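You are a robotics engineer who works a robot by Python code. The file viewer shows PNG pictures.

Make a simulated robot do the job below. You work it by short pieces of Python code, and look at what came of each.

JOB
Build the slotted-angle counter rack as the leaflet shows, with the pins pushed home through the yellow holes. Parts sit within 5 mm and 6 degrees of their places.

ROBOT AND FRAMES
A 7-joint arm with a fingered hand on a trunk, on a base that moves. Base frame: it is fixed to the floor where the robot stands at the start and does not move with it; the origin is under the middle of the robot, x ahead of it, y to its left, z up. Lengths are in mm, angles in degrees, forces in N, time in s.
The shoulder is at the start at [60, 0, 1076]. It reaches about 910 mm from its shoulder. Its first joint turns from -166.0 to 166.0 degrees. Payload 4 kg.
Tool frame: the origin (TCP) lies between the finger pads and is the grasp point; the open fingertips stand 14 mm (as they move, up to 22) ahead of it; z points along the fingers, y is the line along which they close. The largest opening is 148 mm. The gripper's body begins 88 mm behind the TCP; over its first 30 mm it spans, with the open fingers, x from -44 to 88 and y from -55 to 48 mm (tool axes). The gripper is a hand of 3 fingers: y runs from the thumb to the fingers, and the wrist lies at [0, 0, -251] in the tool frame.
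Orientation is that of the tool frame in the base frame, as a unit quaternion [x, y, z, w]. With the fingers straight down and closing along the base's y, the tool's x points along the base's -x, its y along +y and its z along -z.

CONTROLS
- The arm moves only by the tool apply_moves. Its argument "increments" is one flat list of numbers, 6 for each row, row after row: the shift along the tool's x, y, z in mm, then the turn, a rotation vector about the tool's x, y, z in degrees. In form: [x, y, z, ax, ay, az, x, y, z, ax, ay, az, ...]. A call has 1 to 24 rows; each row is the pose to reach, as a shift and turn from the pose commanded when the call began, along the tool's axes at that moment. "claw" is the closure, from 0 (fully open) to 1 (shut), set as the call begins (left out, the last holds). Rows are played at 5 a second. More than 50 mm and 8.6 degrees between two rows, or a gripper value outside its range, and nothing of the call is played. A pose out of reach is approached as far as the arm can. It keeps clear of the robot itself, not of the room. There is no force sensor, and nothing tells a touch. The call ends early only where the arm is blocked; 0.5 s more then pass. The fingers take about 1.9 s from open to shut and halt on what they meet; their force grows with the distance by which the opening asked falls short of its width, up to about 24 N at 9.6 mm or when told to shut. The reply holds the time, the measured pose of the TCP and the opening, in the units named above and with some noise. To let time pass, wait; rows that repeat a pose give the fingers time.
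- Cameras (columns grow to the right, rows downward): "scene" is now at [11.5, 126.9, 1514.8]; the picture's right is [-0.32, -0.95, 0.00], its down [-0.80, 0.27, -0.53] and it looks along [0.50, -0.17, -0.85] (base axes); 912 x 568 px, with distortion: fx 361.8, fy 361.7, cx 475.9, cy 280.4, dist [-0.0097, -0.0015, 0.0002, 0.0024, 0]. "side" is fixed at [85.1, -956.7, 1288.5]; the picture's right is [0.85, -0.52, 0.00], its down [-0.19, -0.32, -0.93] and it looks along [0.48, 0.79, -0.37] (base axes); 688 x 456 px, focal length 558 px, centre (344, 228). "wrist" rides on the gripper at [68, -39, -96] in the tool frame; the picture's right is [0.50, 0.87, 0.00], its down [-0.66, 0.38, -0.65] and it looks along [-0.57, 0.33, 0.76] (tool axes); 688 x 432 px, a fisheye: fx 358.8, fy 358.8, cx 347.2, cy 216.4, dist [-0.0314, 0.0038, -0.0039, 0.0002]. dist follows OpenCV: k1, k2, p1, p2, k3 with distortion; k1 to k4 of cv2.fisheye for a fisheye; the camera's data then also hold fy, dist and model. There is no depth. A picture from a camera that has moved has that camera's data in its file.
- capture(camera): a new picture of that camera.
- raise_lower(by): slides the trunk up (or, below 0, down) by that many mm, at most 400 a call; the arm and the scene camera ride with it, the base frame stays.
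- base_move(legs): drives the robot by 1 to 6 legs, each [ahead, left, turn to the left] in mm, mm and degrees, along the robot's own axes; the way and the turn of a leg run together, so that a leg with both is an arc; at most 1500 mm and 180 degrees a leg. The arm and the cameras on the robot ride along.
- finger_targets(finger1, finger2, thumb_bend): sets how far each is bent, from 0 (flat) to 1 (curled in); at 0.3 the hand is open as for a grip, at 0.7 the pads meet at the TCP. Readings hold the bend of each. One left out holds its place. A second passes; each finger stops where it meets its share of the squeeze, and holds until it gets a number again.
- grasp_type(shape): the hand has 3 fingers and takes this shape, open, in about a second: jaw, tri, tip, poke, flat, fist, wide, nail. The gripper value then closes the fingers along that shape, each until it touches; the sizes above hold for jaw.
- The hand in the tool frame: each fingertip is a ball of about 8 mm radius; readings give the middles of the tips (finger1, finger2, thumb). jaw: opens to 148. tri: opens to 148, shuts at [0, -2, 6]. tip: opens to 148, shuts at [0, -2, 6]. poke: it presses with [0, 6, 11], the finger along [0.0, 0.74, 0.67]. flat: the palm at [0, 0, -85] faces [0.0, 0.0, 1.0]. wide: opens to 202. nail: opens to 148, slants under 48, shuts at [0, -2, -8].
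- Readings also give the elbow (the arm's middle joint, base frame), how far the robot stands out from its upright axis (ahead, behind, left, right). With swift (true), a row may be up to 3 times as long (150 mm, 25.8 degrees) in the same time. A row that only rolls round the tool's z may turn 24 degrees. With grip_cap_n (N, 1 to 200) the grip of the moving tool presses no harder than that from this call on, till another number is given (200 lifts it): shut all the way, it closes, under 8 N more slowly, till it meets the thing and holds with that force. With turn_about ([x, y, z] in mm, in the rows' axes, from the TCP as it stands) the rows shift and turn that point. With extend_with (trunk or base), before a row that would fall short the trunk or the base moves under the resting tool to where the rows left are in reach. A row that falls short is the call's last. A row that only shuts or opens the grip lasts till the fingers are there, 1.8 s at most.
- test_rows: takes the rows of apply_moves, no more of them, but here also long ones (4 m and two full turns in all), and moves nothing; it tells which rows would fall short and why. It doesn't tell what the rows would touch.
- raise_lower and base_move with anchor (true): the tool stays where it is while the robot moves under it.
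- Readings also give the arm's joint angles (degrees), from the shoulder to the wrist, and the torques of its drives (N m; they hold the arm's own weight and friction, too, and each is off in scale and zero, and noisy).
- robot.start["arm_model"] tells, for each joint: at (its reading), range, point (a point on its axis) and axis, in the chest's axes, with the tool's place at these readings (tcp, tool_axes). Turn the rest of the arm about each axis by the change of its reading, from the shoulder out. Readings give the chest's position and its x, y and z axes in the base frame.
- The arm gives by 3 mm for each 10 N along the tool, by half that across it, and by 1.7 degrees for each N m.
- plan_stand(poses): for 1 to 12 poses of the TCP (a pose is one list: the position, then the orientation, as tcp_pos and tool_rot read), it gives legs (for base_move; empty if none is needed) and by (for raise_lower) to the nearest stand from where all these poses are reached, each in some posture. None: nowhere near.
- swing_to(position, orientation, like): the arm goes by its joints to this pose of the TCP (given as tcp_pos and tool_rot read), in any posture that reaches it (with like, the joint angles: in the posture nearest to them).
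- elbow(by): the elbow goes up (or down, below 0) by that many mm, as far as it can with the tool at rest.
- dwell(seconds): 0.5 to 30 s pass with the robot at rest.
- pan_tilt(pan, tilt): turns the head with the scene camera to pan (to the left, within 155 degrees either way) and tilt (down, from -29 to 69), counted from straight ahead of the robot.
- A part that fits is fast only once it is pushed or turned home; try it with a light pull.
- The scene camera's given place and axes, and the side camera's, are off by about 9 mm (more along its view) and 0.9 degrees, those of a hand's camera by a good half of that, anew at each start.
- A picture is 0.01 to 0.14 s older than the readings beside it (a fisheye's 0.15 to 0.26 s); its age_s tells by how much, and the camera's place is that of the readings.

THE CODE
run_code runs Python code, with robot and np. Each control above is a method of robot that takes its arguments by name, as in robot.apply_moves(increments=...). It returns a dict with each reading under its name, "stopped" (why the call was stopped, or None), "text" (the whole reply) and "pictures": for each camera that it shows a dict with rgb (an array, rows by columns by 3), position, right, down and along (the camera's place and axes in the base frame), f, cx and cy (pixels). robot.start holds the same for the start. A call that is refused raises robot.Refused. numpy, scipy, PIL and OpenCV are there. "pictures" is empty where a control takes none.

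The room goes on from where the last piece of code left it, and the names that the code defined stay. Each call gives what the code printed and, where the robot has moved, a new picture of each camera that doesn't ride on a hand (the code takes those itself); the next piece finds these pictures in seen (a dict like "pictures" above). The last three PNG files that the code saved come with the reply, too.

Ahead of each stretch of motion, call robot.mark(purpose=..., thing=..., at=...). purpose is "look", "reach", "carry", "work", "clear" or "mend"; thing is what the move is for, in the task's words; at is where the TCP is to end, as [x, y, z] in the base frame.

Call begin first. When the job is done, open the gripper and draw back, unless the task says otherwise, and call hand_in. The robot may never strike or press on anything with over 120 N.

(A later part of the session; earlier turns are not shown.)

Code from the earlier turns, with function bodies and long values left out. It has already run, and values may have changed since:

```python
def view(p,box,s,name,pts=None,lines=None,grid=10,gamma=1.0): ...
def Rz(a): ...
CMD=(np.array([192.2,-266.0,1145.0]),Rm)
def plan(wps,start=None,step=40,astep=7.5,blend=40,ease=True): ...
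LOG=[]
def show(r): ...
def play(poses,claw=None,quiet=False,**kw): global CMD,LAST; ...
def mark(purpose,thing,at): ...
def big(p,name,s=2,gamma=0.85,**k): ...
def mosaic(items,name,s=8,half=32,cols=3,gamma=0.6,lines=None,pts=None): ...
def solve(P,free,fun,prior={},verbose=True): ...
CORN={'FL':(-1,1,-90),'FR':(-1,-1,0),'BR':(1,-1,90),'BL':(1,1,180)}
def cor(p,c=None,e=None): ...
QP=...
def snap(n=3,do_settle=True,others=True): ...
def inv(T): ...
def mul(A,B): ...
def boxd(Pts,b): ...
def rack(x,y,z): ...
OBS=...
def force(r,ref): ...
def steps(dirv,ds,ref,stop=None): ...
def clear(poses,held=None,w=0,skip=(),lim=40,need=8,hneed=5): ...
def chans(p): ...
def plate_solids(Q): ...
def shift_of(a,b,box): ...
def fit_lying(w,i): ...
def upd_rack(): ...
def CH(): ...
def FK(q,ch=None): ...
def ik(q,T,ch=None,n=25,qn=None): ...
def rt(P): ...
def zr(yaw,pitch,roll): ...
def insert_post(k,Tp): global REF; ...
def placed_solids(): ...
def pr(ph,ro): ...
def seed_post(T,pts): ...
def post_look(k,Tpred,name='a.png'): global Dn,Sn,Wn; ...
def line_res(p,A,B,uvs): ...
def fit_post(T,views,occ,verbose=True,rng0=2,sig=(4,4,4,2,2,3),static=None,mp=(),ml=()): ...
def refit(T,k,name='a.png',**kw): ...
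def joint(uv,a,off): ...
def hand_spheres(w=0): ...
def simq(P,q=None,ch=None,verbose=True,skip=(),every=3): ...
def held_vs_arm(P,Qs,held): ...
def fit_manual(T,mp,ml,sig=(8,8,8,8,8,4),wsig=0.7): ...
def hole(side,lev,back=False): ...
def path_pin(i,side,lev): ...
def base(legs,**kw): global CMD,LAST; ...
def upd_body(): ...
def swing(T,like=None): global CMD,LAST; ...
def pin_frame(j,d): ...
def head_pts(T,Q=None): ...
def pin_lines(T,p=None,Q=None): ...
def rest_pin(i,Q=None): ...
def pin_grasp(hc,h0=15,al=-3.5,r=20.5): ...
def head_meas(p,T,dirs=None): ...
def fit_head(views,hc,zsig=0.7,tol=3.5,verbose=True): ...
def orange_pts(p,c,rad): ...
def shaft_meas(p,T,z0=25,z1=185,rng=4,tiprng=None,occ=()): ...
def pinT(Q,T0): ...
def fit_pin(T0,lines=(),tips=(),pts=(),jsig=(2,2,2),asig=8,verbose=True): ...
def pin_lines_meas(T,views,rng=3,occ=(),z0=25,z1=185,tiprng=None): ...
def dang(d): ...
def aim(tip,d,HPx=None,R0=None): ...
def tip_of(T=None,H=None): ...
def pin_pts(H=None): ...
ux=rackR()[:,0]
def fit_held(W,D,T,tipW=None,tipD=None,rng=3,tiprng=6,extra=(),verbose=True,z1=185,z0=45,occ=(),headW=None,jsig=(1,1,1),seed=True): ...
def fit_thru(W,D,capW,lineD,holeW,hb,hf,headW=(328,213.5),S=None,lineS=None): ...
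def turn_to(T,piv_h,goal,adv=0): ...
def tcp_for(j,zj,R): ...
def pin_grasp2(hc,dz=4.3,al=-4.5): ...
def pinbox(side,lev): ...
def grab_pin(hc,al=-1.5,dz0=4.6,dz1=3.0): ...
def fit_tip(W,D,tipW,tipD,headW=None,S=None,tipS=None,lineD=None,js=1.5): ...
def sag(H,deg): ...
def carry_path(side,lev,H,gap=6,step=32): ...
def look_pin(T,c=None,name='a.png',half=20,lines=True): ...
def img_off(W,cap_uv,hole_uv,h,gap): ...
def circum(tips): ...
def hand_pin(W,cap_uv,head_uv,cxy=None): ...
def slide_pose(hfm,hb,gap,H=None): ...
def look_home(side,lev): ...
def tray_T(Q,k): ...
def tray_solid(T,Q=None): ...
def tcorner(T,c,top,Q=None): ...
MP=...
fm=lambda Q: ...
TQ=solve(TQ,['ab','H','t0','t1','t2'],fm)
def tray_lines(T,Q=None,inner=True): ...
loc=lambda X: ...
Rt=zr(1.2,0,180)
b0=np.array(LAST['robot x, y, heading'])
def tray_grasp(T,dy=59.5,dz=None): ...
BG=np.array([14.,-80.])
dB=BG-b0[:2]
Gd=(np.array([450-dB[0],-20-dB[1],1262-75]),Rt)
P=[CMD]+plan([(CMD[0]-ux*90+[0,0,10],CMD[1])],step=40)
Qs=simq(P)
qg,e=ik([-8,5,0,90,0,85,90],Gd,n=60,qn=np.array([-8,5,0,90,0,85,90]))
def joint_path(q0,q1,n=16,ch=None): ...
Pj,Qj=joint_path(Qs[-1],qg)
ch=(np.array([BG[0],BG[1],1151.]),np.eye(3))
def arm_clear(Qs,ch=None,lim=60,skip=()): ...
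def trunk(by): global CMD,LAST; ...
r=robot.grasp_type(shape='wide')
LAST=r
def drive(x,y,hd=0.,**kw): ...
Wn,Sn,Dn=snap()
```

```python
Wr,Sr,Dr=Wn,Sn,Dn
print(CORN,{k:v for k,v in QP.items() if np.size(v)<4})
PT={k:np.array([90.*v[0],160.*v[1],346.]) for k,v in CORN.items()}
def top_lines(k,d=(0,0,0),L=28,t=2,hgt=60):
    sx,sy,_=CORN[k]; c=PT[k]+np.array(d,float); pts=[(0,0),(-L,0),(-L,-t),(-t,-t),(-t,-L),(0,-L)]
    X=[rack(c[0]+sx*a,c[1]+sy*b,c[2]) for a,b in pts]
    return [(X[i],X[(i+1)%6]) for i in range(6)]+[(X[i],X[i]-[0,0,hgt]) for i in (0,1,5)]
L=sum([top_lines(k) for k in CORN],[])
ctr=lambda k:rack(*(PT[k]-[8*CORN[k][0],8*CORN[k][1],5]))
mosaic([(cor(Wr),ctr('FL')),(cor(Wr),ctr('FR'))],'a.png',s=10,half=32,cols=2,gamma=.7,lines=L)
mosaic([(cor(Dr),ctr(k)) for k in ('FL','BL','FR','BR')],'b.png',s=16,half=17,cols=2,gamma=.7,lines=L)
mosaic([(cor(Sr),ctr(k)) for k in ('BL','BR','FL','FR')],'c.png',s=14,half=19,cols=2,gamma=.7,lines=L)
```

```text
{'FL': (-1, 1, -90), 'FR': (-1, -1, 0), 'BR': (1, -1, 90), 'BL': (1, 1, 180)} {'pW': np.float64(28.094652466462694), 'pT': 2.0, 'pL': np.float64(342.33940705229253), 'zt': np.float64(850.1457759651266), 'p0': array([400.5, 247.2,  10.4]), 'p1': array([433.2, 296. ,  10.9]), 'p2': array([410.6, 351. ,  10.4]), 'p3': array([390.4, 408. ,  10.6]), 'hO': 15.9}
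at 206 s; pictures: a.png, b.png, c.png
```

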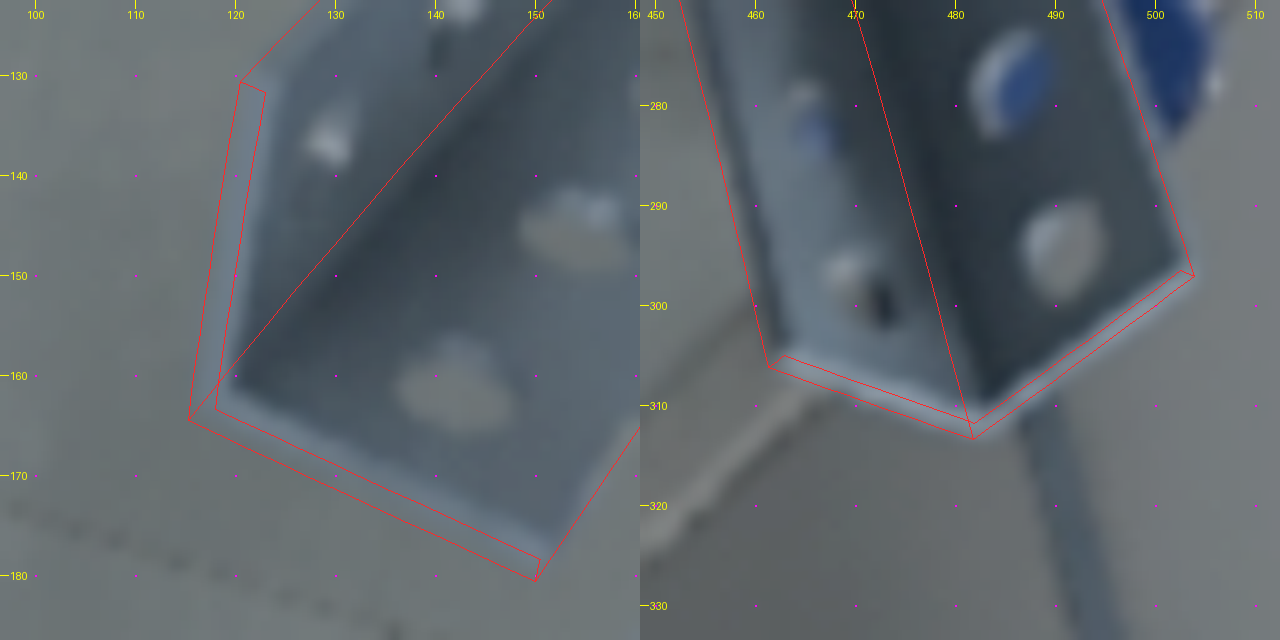

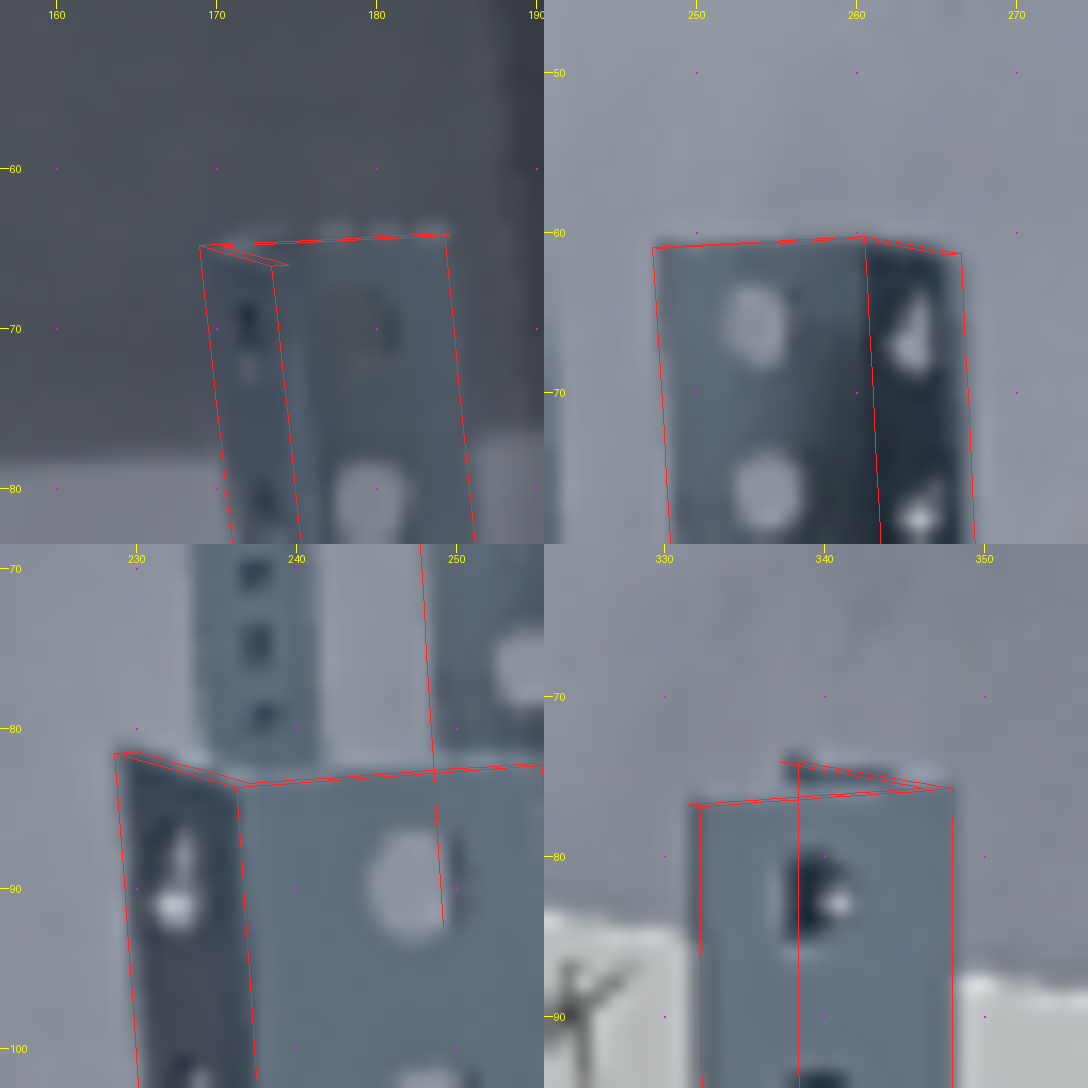

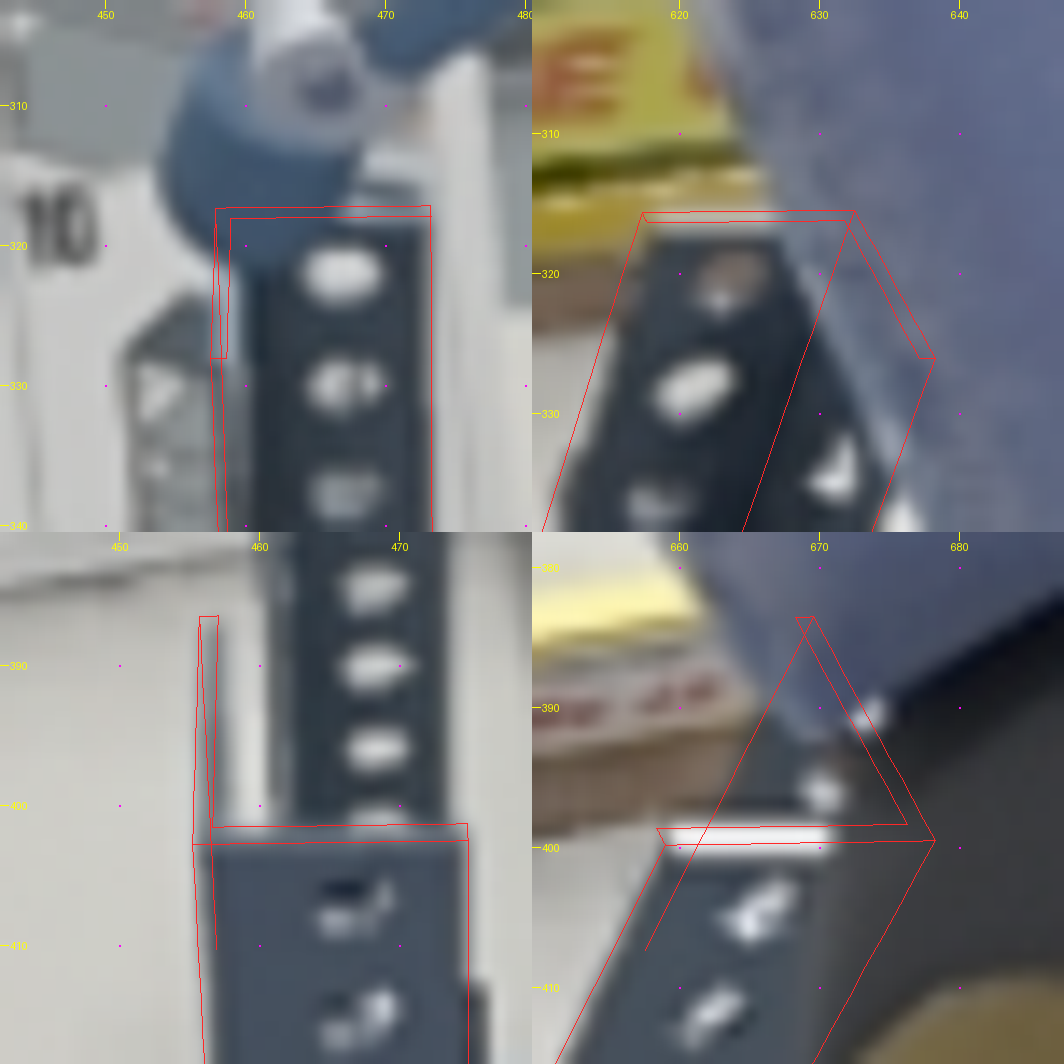

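```python
def tray_grasp(T,dz=19,dy=59.5):
    R=Rz(np.degrees(np.arctan2(T[1][1,0],T[1][0,0])))@zr(0,0,180); return T[0]+T[1]@[0,dy,dz],R
cl=lambda w:1-w/202.
g=tray_grasp(tray_T(TQ,2)); hov=(g[0]+[0,0,50],g[1])
P=plan([(np.array([650,-58,1255.]),zr(7,0,180),70),(g[0]+[0,0,150],g[1],40),hov],step=42)
clear(P,w=148,need=10); Q2=simq(P); arm_clear(Q2); rt(P)
mark('reach','tray',g[0]); play(P,claw=cl(148))
Wn,Sn,Dn=snap(); print(Wn['tips'],LAST['gripper_width'],LAST['bend'])
L=tray_lines(tray_T(TQ,2))
big(cor(Wn),'a.png',s=2,lines=L); view(cor(Sn),(470,290,630,420),8,'b.png',gamma=.7,lines=L)
```

```text
14 rows; clearances {('trays', 'hand'): (32, 13.0, 5)}
0 [-8  7  0 84  0 89 96] err 0.0 elbow [ 151.  -67. 1481.]
3 [-4 29 -2 54  1 98 88] err 0.0 elbow [ 270.  -63. 1428.]
6 [ -2  49  -1  31   1 100  83] err 0.0 elbow [ 355.  -69. 1345.]
9 [-2 53 -1 44  1 84 80] err 0.0 elbow [ 367.  -69. 1326.]
12 [-2 57 -1 53  1 70 79] err 0.0 elbow [ 380.  -69. 1301.]
13 [-2 58 -1 53  1 68 79] err 0.0 elbow [ 382.  -69. 1297.]
forearm clearance {} max q4 84
arm clearance {}
every row is in reach
t 209.5 stopped None tcp [695.8 -64.  963.1] err [-0.9 -0.5  0.9] rot err [ 0.  -0.1 -0.3] w 146.7 
  q [-1.8, 57.7, -1.8, 53.9, 1.8, 68.2, 79.1] tq [-0.41, -19.13, -0.63, -6.81, -0.03, 0.05, 0.0] 
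  tips [[71.7, 41.3, 5.9], [-71.3, 41.2, 5.5], [-0.2, -82.5, 6.0]] elbow [381.5, -67.2, 1299.8] chest [18.0, -78.5, 1150.1]
snap: cam-cmd [-2.7 -0.5  0.7] read-cmd [-0.9 -0.6  0.9] rot [0.12, -0.08, -0.46]
[[ 71.7  41.3   5.9]
 [-71.3  41.2   5.5]
 [ -0.2 -82.5   6. ]] 146.7 [0.3, 0.3, 0.3]
at 210 s; pictures: scene, side, a.png, b.png
```

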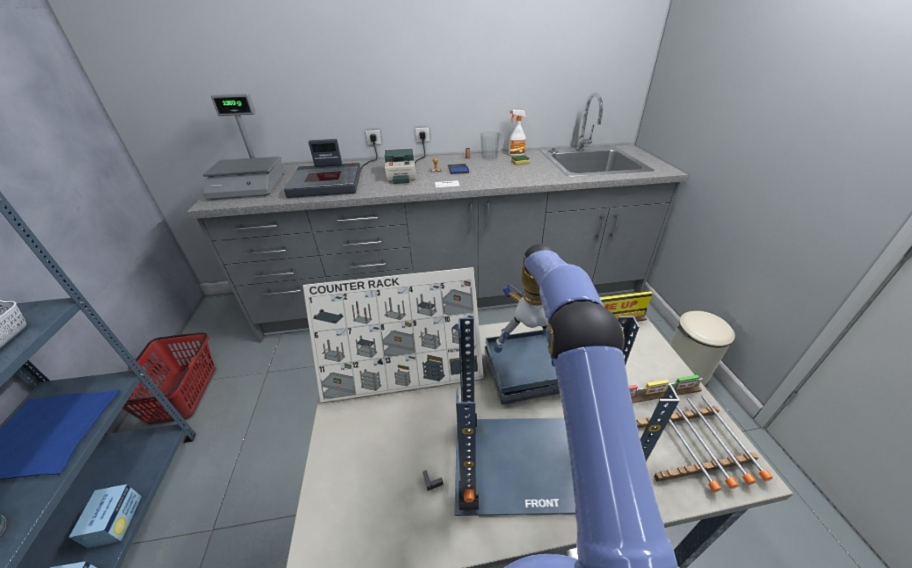

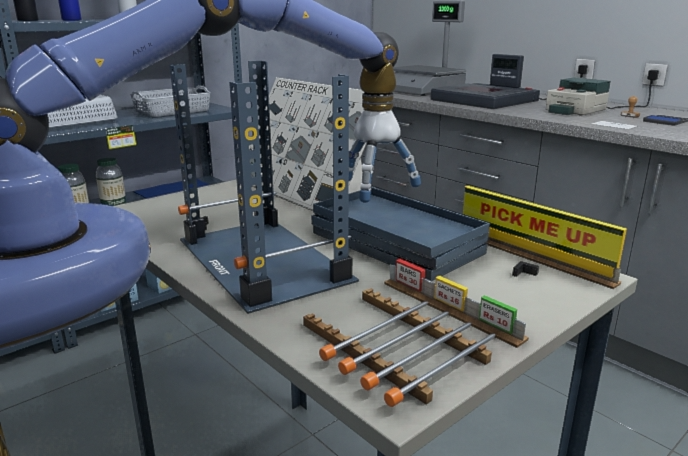

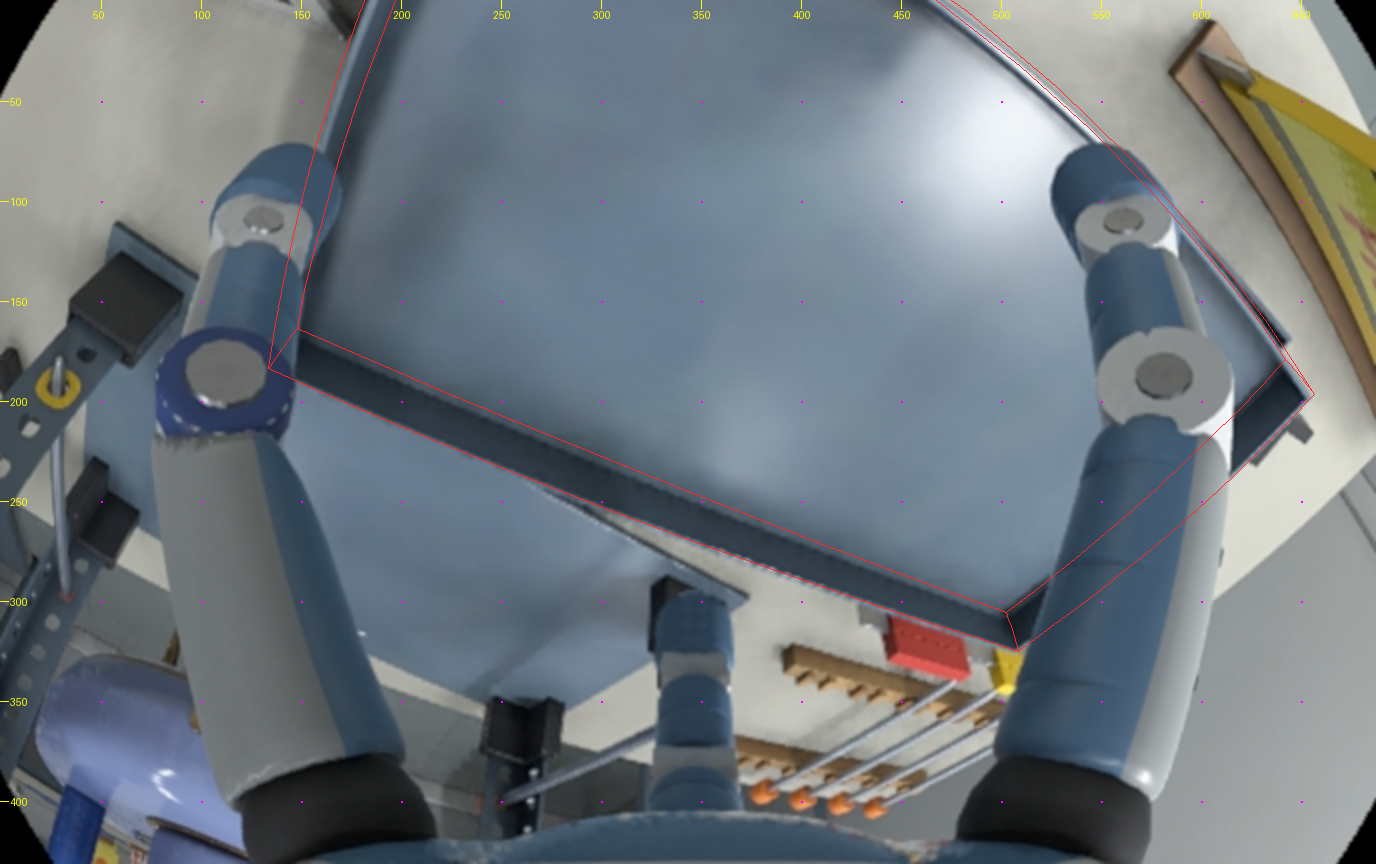

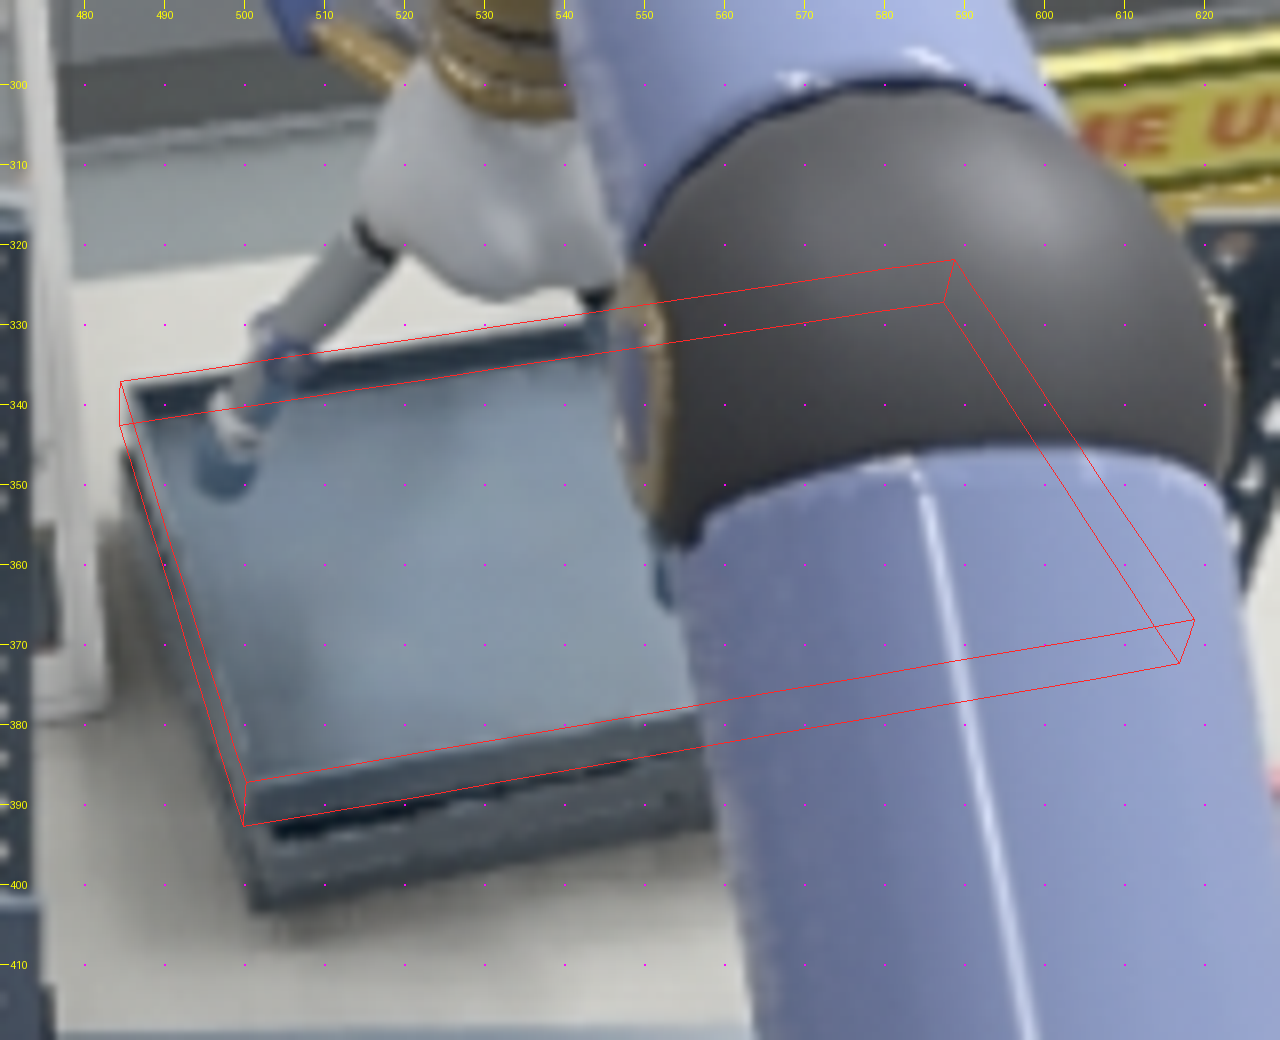

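```python
Wt,St,Dt=Wn,Sn,Dn
mosaic([(cor(Wt),c) for c in [(180,28),(170,190),(280,245),(490,305),(495,28),(645,195)]],'a.png',s=9,half=26,cols=3,gamma=.7,lines=L)
```

```text
at 210 s; pictures: a.png
```

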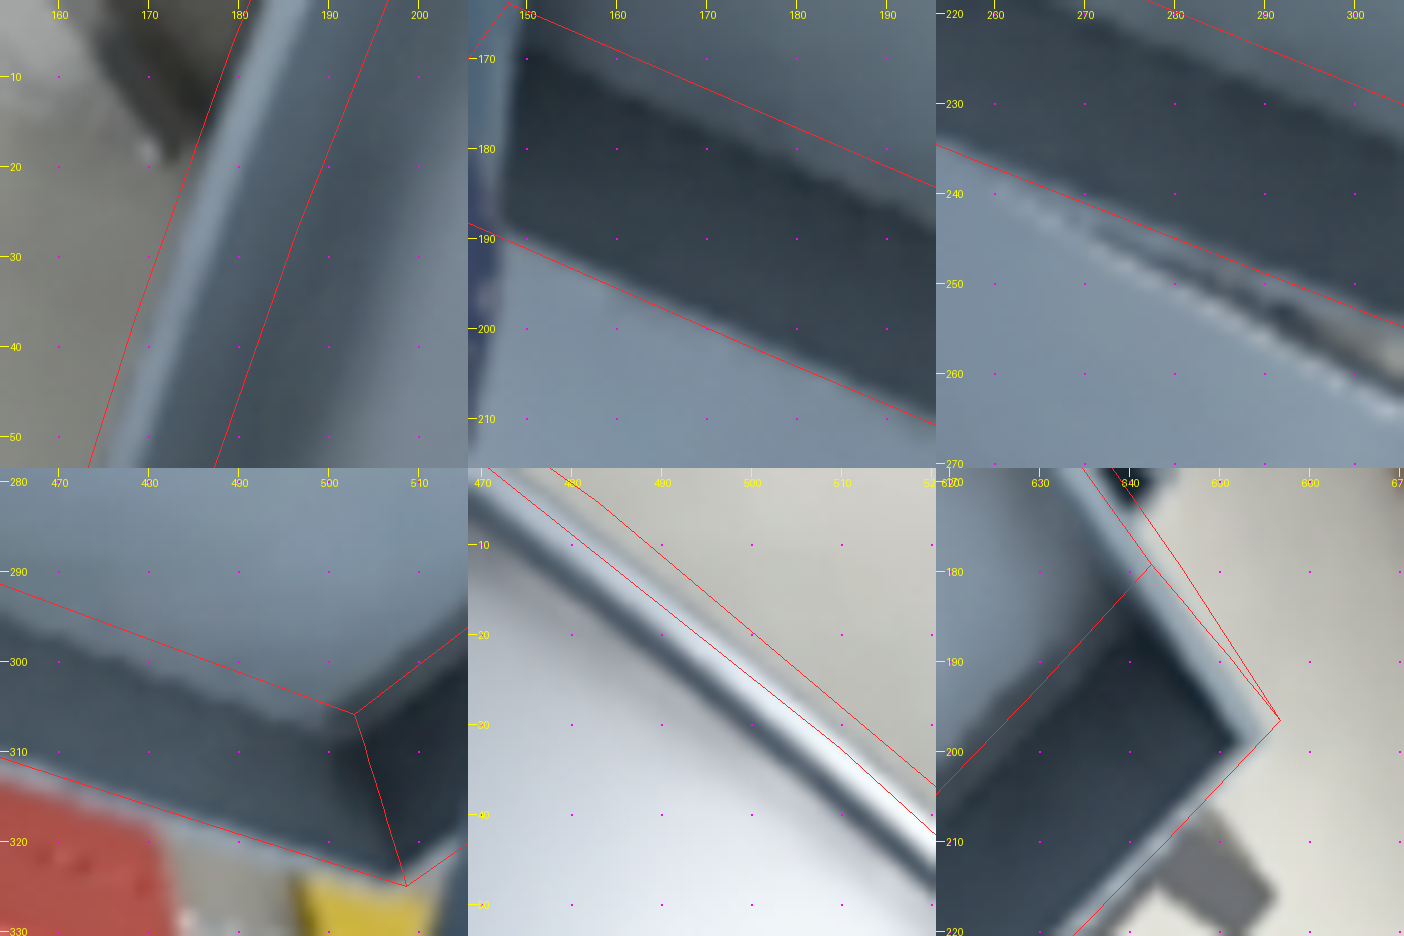

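```python
def tedge(T,side,inner,z,Q):
    a,b=Q['ab']-(Q['tw'] if inner else 0); z={'top':Q['H'],'floor':Q['fl'],'bot':0}[z]
    E={'F':[(-a,-b),(-a,b)],'B':[(a,-b),(a,b)],'L':[(-a,b),(a,b)],'R':[(-a,-b),(a,-b)]}[side]
    return [T[0]+T[1]@[x,y,z] for x,y in E]
EW=[('L',0,'top',[(182.5,3),(165.5,52)]),('L',1,'top',[(186.8,3),(169.3,52)]),('F',1,'top',[(150,190),(190,207.3),(270,240),(300,252),(470,311.3),(500,320.6)]),('F',0,'top',[(270,242.3),(480,316.8)]),
('F',1,'floor',[(160,173.3),(190,186.2),(280,224),(470,297),(495,306.3)]),('B',1,'top',[(480,11.3),(510,35.7),(645,190.3)]),('B',0,'top',[(480,7),(510,30.8),(648,190)]),('R',1,'top',[(640,212.3),(650,202)]),('R',0,'top',[(646,208.7)]),('R',1,'floor',[(625,201.5),(635,190.7),(507,303.5)])]
TQ.update(tw=2.,fl=2.,e=np.zeros(6)); MP=MP[:-1]
def fw(Q): p=cor(Wt,None,Q['e']); T=tray_T(Q,2); return np.concatenate([line_res(p,*tedge(T,s,i,z,Q),uv)/0.4 for s,i,z,uv in EW])
TQ=solve(TQ,['ab','H','t0','t1','t2','tw','fl','e'],lambda Q:np.r_[fm(Q)*0.8,fw(Q)],prior={'e':(0,np.array([1,1,1,.15,.15,.15]))}); print(np.round(fw(TQ)*.4,1))
```

```text
n 75 rms 0.88
   ab [85.8, 156.23] +- [0.25, 0.39]
   H 21.64 +- [0.18]
   t0 [710.1, -120.53, 12.85] +- [0.94, 0.94, 0.33]
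   t1 [709.88, -120.58, 15.15] +- [1.14, 1.53, 0.33]
   t2 [708.24, -122.76, 11.59] +- [0.57, 0.59, 0.14]
   tw 1.83 +- [0.13]
   fl 4.51 +- [0.29]
   e [-0.37, -0.7, -0.73, -0.19, 0.23, 0.05] +- [0.63, 0.74, 0.62, 0.12, 0.11, 0.11]
[-0.3  0.1  0.   0.3  0.1  0.1  0.1 -0.2  0.8  1.1  0.1  0.2 -0.2 -0.2 -0.3 -0.  -0.3  0.1  0.4 -1.3 -0.3  0.4 -0.9  0.3  0.3  0.9 -0.3 -0.5 -1.2]
at 210 s; pictures: none, as the robot has not moved
```

```python
TT=tray_T(TQ,2); g=tray_grasp(TT,dz=20.5,dy=58.8); print(g[0])
P=plan([(g[0]+[0,0,6],g[1])],step=16); r=play(P); REF=r
F=steps([0,0,-1],[6],REF,stop=3)
r=play([(CMD[0]+[0,0,-1.5],CMD[1])],claw=cl(163)); print(force(r,REF))
Wn,Sn,Dn=snap(); print(Wn['tips'],LAST['gripper_width'],LAST['bend'],force(LAST,REF))
L=tray_lines(TT); big(cor(Wn),'a.png',s=2,lines=L); view(cor(Dn),(300,150,500,285),6.5,'b.png',gamma=.75,lines=L)
```

```text
[696.4 -65.2 913.9]
t 211.3 stopped None tcp [697.7 -65.2 920.8] err [ 1.3 -0.   0.9] rot err [ 0.1  0.  -0.1] w 146.7 
  q [-1.7, 61.2, -2.0, 54.9, 2.0, 63.8, 78.8] tq [-0.02, -20.53, -0.65, -6.18, -0.02, -0.08, -0.05] 
  tips [[71.7, 41.3, 5.9], [-71.3, 41.2, 5.5], [-0.2, -82.5, 6.0]] elbow [388.3, -69.1, 1282.4] chest [18.0, -78.5, 1150.1]
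cmd 6.0 moved 5.8 F [ 0.2 -0.3  0.4] t 212.2
t 212.7 stopped None tcp [696.8 -65.4 912.2] err [ 0.4 -0.2 -0.2] rot err [ 0.  -0.1 -0.1] w 152.0 
  q [-1.7, 61.7, -2.0, 55.3, 2.0, 62.8, 78.7] tq [-0.53, -19.45, -0.41, -6.56, 0.07, 0.08, -0.05] 
  tips [[74.7, 44.1, 3.0], [-75.1, 44.1, 3.7], [0.5, -88.0, 3.2]] elbow [390.9, -67.9, 1275.4] chest [17.9, -78.5, 1150.1]
[ 0.5 -0.5  0.9]
snap: cam-cmd [-1.  -1.   0.5] read-cmd [ 0.3 -0.4 -0.5] rot [-0.03, -0.17, -0.13]
[[ 74.7  44.1   3. ]
 [-75.6  43.3   1.6]
 [  0.2 -88.3   2.4]] 161.3 [0.26, 0.26, 0.21] [-0.3 -0.6  0. ]
at 213 s; pictures: scene, side, a.png, b.png
```

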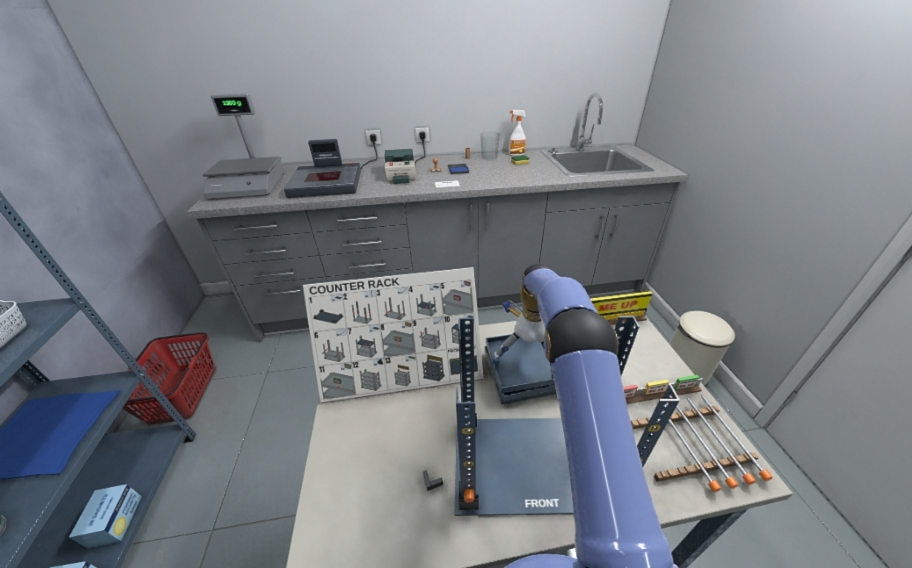

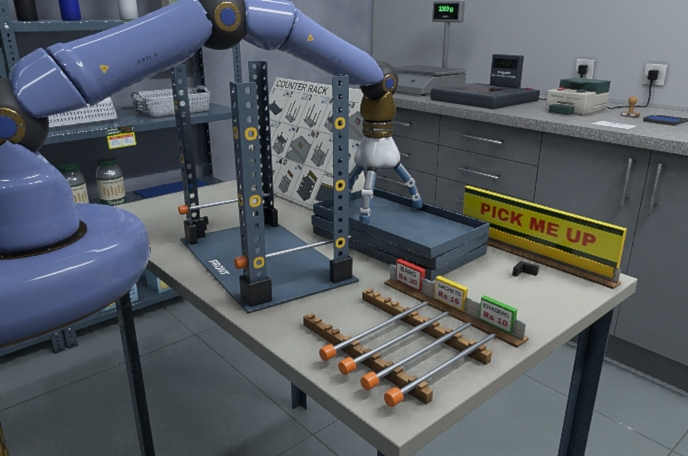

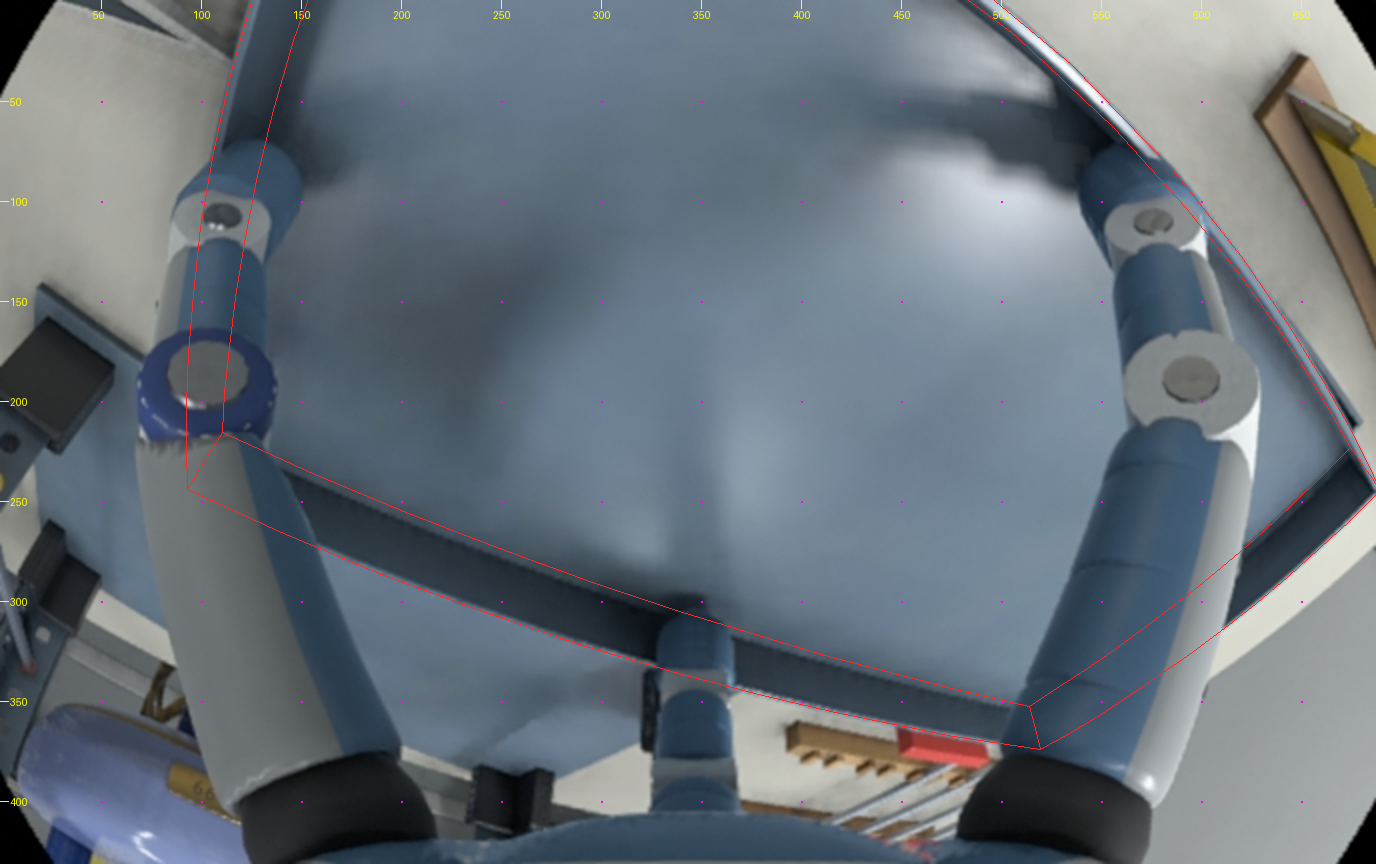

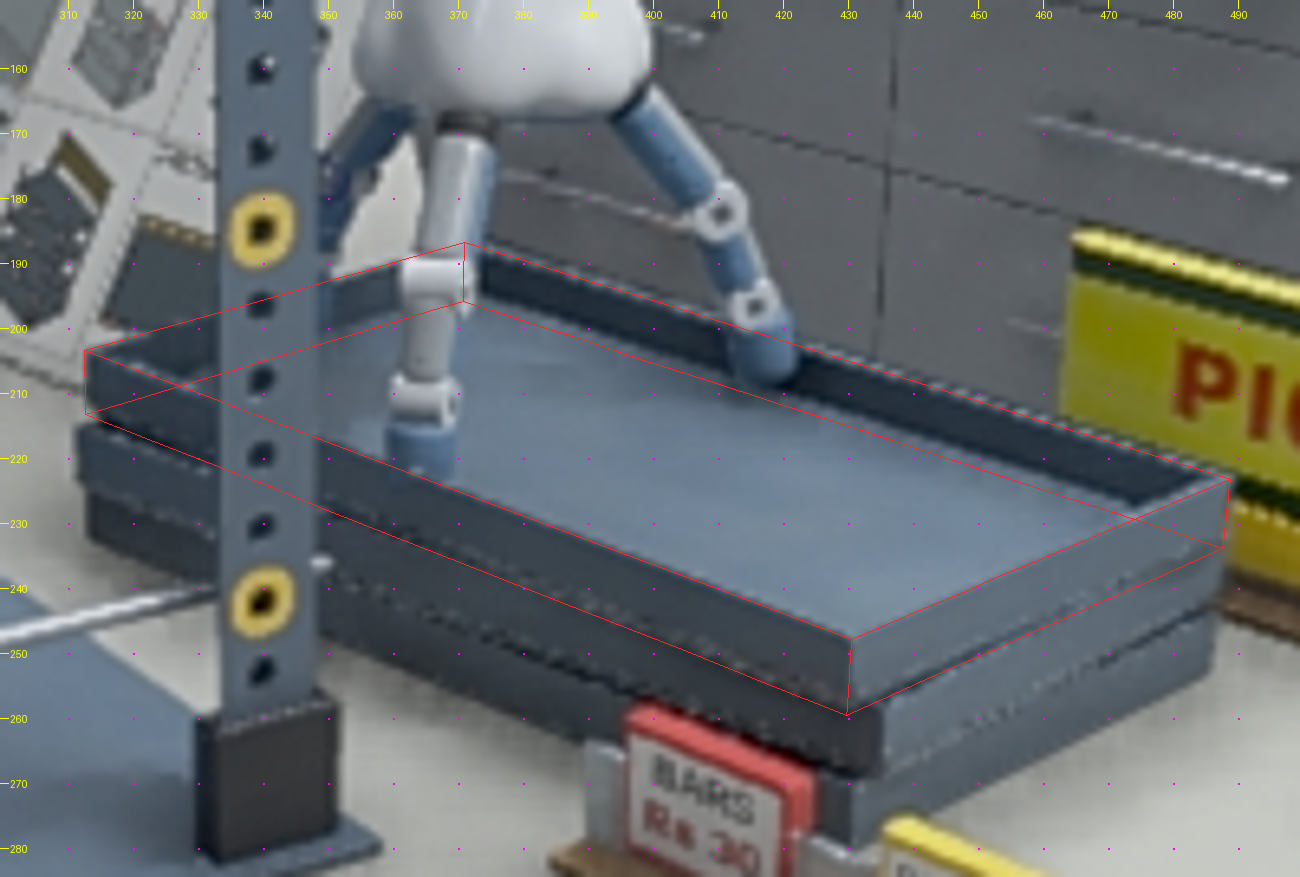

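```python
r=play([(CMD[0]+[0,0,-3],CMD[1])],quiet=True); print(force(r,REF),r['tcp_pos'],r['fingertips'])
r=play([CMD],claw=cl(176)); print(force(r,REF))
HT=mul(inv(CMD),TT)
mark('carry','tray',rack(0,58.8,97)); r=play(plan([(CMD[0]+[0,0,12],CMD[1])],step=6)); 
Wn,Sn,Dn=snap(); print(Wn['tips'],LAST['gripper_width'],LAST['bend'],force(LAST,REF))
L=tray_lines(mul(CMD,HT)); big(cor(Wn),'a.png',s=2,lines=L); view(cor(Dn),(300,150,500,285),6.5,'b.png',gamma=.75,lines=L)
```

```text
[-0.1 -1.1  4.3] [696.6, -66.5, 911.8] [[74.7, 44.1, 3.0], [-75.7, 42.6, 2.9], [0.4, -89.0, 1.9]]
t 215.0 stopped None tcp [696.3 -65.6 909.2] err [-0.1 -0.4 -0.2] rot err [ 0.1  0.  -0.1] w 177.4 
  q [-1.7, 62.0, -2.0, 55.3, 2.1, 62.6, 78.7] tq [0.1, -20.5, -0.78, -7.05, -0.12, -0.06, -0.07] 
  tips [[75.1, 45.4, 0.0], [-76.2, 45.0, 1.3], [0.4, -89.2, -1.7]] elbow [389.6, -72.9, 1276.9] chest [18.1, -78.5, 1150.1]
[-0.1  0.3 -0.5]
t 216.3 stopped None tcp [696.4 -63.6 919.9] err [-0.   1.6 -1.5] rot err [ 0.5  0.  -0.1] w 158.0 
  q [-1.5, 60.9, -1.9, 55.4, 2.3, 63.6, 78.5] tq [-0.51, -21.92, -0.88, -7.57, -0.17, -0.02, -0.02] 
  tips [[73.8, 45.0, 4.5], [-75.4, 44.3, 4.6], [-0.4, -92.8, -0.6]] elbow [389.5, -67.9, 1280.6] chest [18.2, -78.8, 1149.4]
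snap: cam-cmd [-2.2  0.1 -1.1] read-cmd [-0.   1.6 -1.6] rot [0.38, 0.01, -0.11]
[[ 75.1  42.    5.6]
 [-74.2  42.4   5.4]
 [ -0.4 -94.5  -1.9]] 158.2 [0.25, 0.26, 0.12] [ 0.1  0.3 -3. ]
at 217 s; pictures: scene, side, a.png, b.png
```

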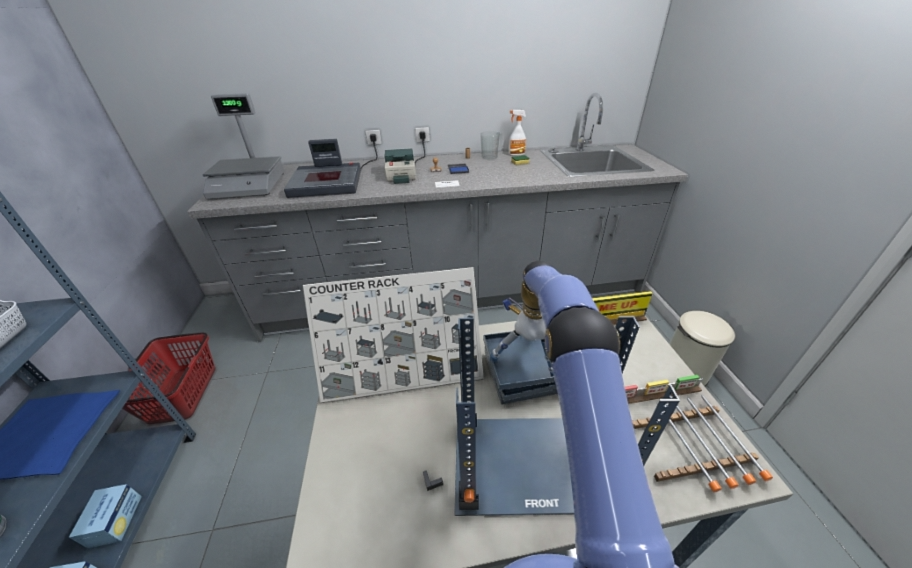

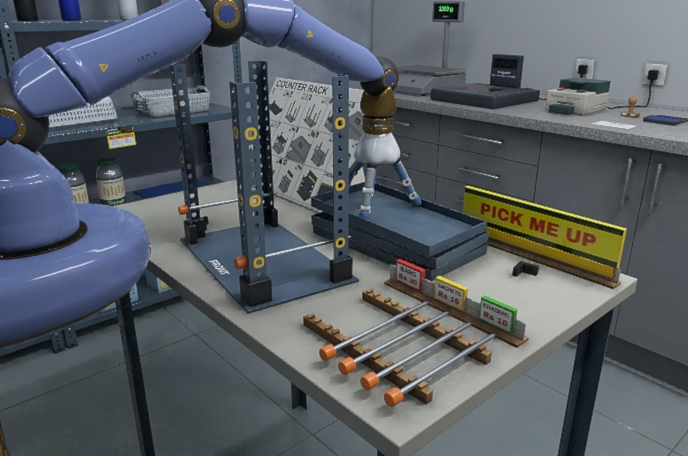

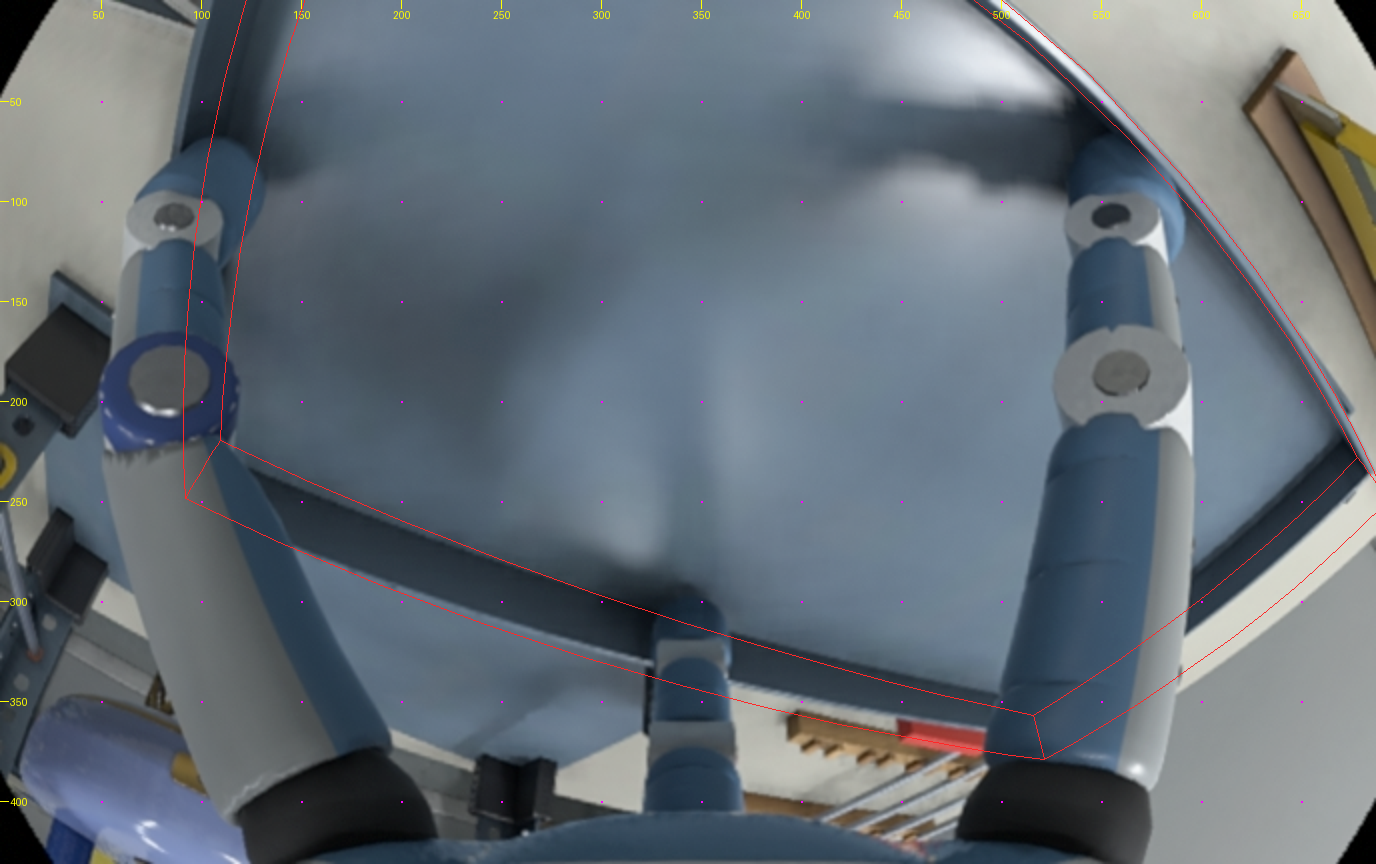

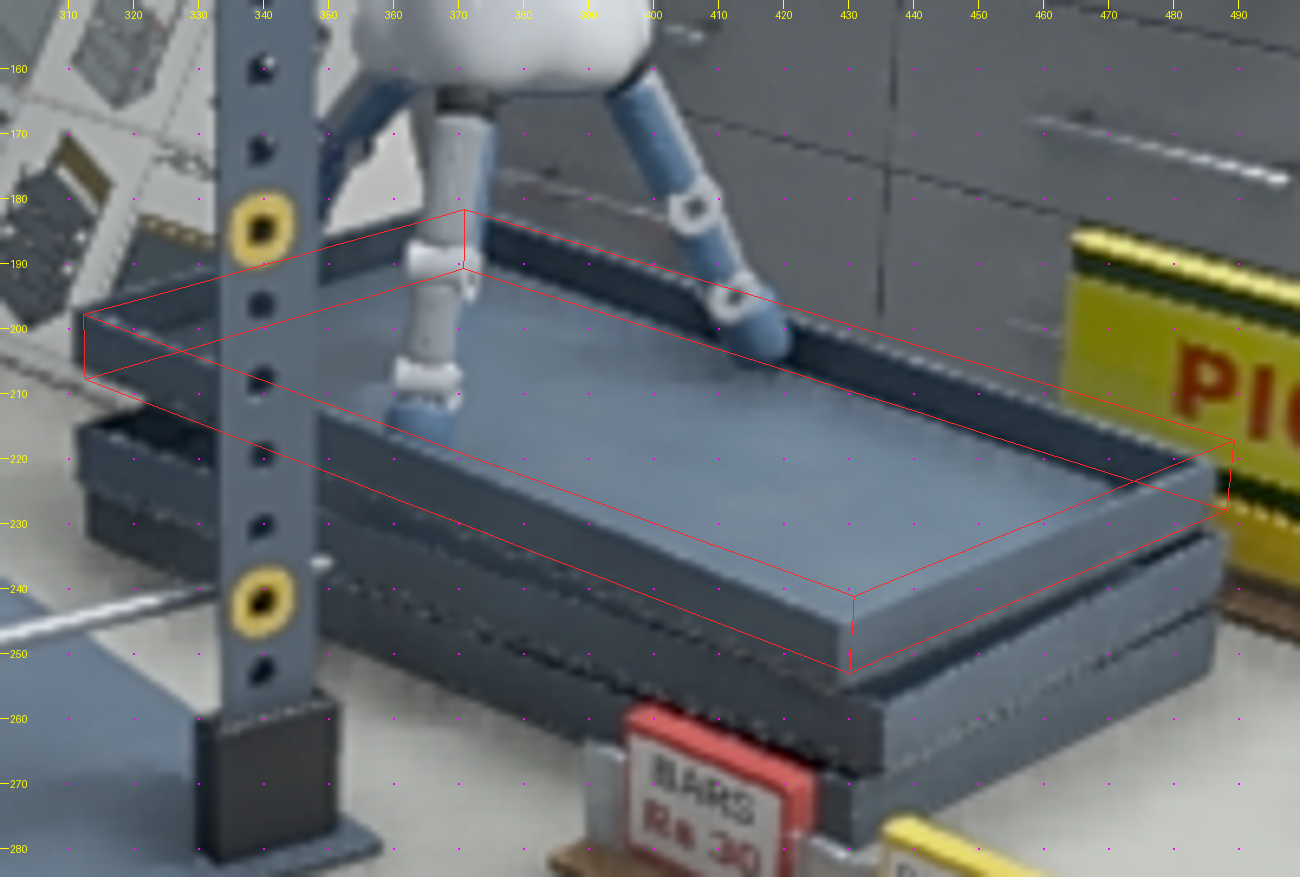

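```python
for c,r in LOG[-6:]: print(r['clock'],r['gripper_width'],r['bend'],r['fingertips'],r['joint torques'])
print(LOG[-2][1]['text'])
```

```text
211.3 146.7 [0.3, 0.3, 0.3] [[71.7, 41.3, 5.9], [-71.3, 41.2, 5.5], [-0.2, -82.5, 6.0]] [-0.02, -20.53, -0.65, -6.18, -0.02, -0.08, -0.05]
212.2 146.7 [0.3, 0.3, 0.3] [[71.7, 41.3, 5.9], [-71.3, 41.2, 5.5], [-0.2, -82.5, 6.0]] [-0.58, -20.16, -0.6, -6.24, 0.01, -0.03, -0.01]
212.7 152.0 [0.26, 0.26, 0.29] [[74.7, 44.1, 3.0], [-75.1, 44.1, 3.7], [0.5, -88.0, 3.2]] [-0.53, -19.45, -0.41, -6.56, 0.07, 0.08, -0.05]
213.9 160.8 [0.26, 0.26, 0.21] [[74.7, 44.1, 3.0], [-75.7, 42.6, 2.9], [0.4, -89.0, 1.9]] [-0.89, -17.73, -0.11, -5.25, 0.19, -0.09, -0.03]
215.0 177.4 [0.26, 0.26, 0.12] [[75.1, 45.4, 0.0], [-76.2, 45.0, 1.3], [0.4, -89.2, -1.7]] [0.1, -20.5, -0.78, -7.05, -0.12, -0.06, -0.07]
216.3 158.0 [0.25, 0.25, 0.14] [[73.8, 45.0, 4.5], [-75.4, 44.3, 4.6], [-0.4, -92.8, -0.6]] [-0.51, -21.92, -0.88, -7.57, -0.17, -0.02, -0.02]
clock: 215.0
tcp_pos: [696.3, -65.6, 909.2]
tool_rot: [0.995, 0.1, 0.0, -0.001]
gripper_width: 177.4
shape: wide
bend: [0.26, 0.26, 0.12]
fingertips: [[75.1, 45.4, 0.0], [-76.2, 45.0, 1.3], [0.4, -89.2, -1.7]]
joint angles: [-1.7, 62.0, -2.0, 55.3, 2.1, 62.6, 78.7]
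joint torques: [0.1, -20.5, -0.78, -7.05, -0.12, -0.06, -0.07]
elbow: [389.6, -72.9, 1276.9]
joints allow a turn about the tool's z of: [110.0, -270.0]
trunk travel left (down, up): [-586.0, 4.0]
robot x, y, heading: [19.2, -76.0, 0.3]
stands out: [773.0, 307.0, 329.0, 262.0]
chest position: [18.1, -78.5, 1150.1]
chest axes: [[1.0, 0.0065, -0.0002], [-0.0065, 1.0, -0.0001], [0.0002, 0.0001, 1.0]]
head pan, tilt: [0.1, 35.9]
at 217 s; pictures: none, as the robot has not moved
```

```python
def fingers(**k):
    global LAST
    r=robot.finger_targets(**k); LAST=r; LOG.append((CMD,{a:v for a,v in r.items() if a!='pictures'})); print(r['clock'],r['gripper_width'],r['bend'],r['fingertips'],r['stopped']); return r
r=fingers(finger1=0.0,finger2=0.0,thumb_bend=0.11)
Wn,Sn,Dn=snap(); print(Wn['tips'],LAST['gripper_width'],LAST['bend'],force(LAST,REF))
L=tray_lines(mul(CMD,HT)); big(cor(Wn),'a.png',s=2,lines=L); view(cor(Dn),(300,150,500,285),6.5,'b.png',gamma=.75,lines=L)
```

```text
220.4 172.6 [0.01, 0.0, 0.06] [[96.6, 55.9, -12.8], [-98.0, 56.3, -13.9], [0.2, -105.8, -7.8]] None
snap: cam-cmd [-2.1  0.1  0.6] read-cmd [0.5 0.1 0.5] rot [0.09, -0.1, -0.1]
[[  98.3   55.9  -13.2]
 [ -97.2   56.   -13.1]
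 [  -0.2 -103.5   -7.3]] 172.2 [0.0, 0.03, 0.05] [ 0.3 -0.1  0.5]
at 221 s; pictures: scene, side, a.png, b.png
```

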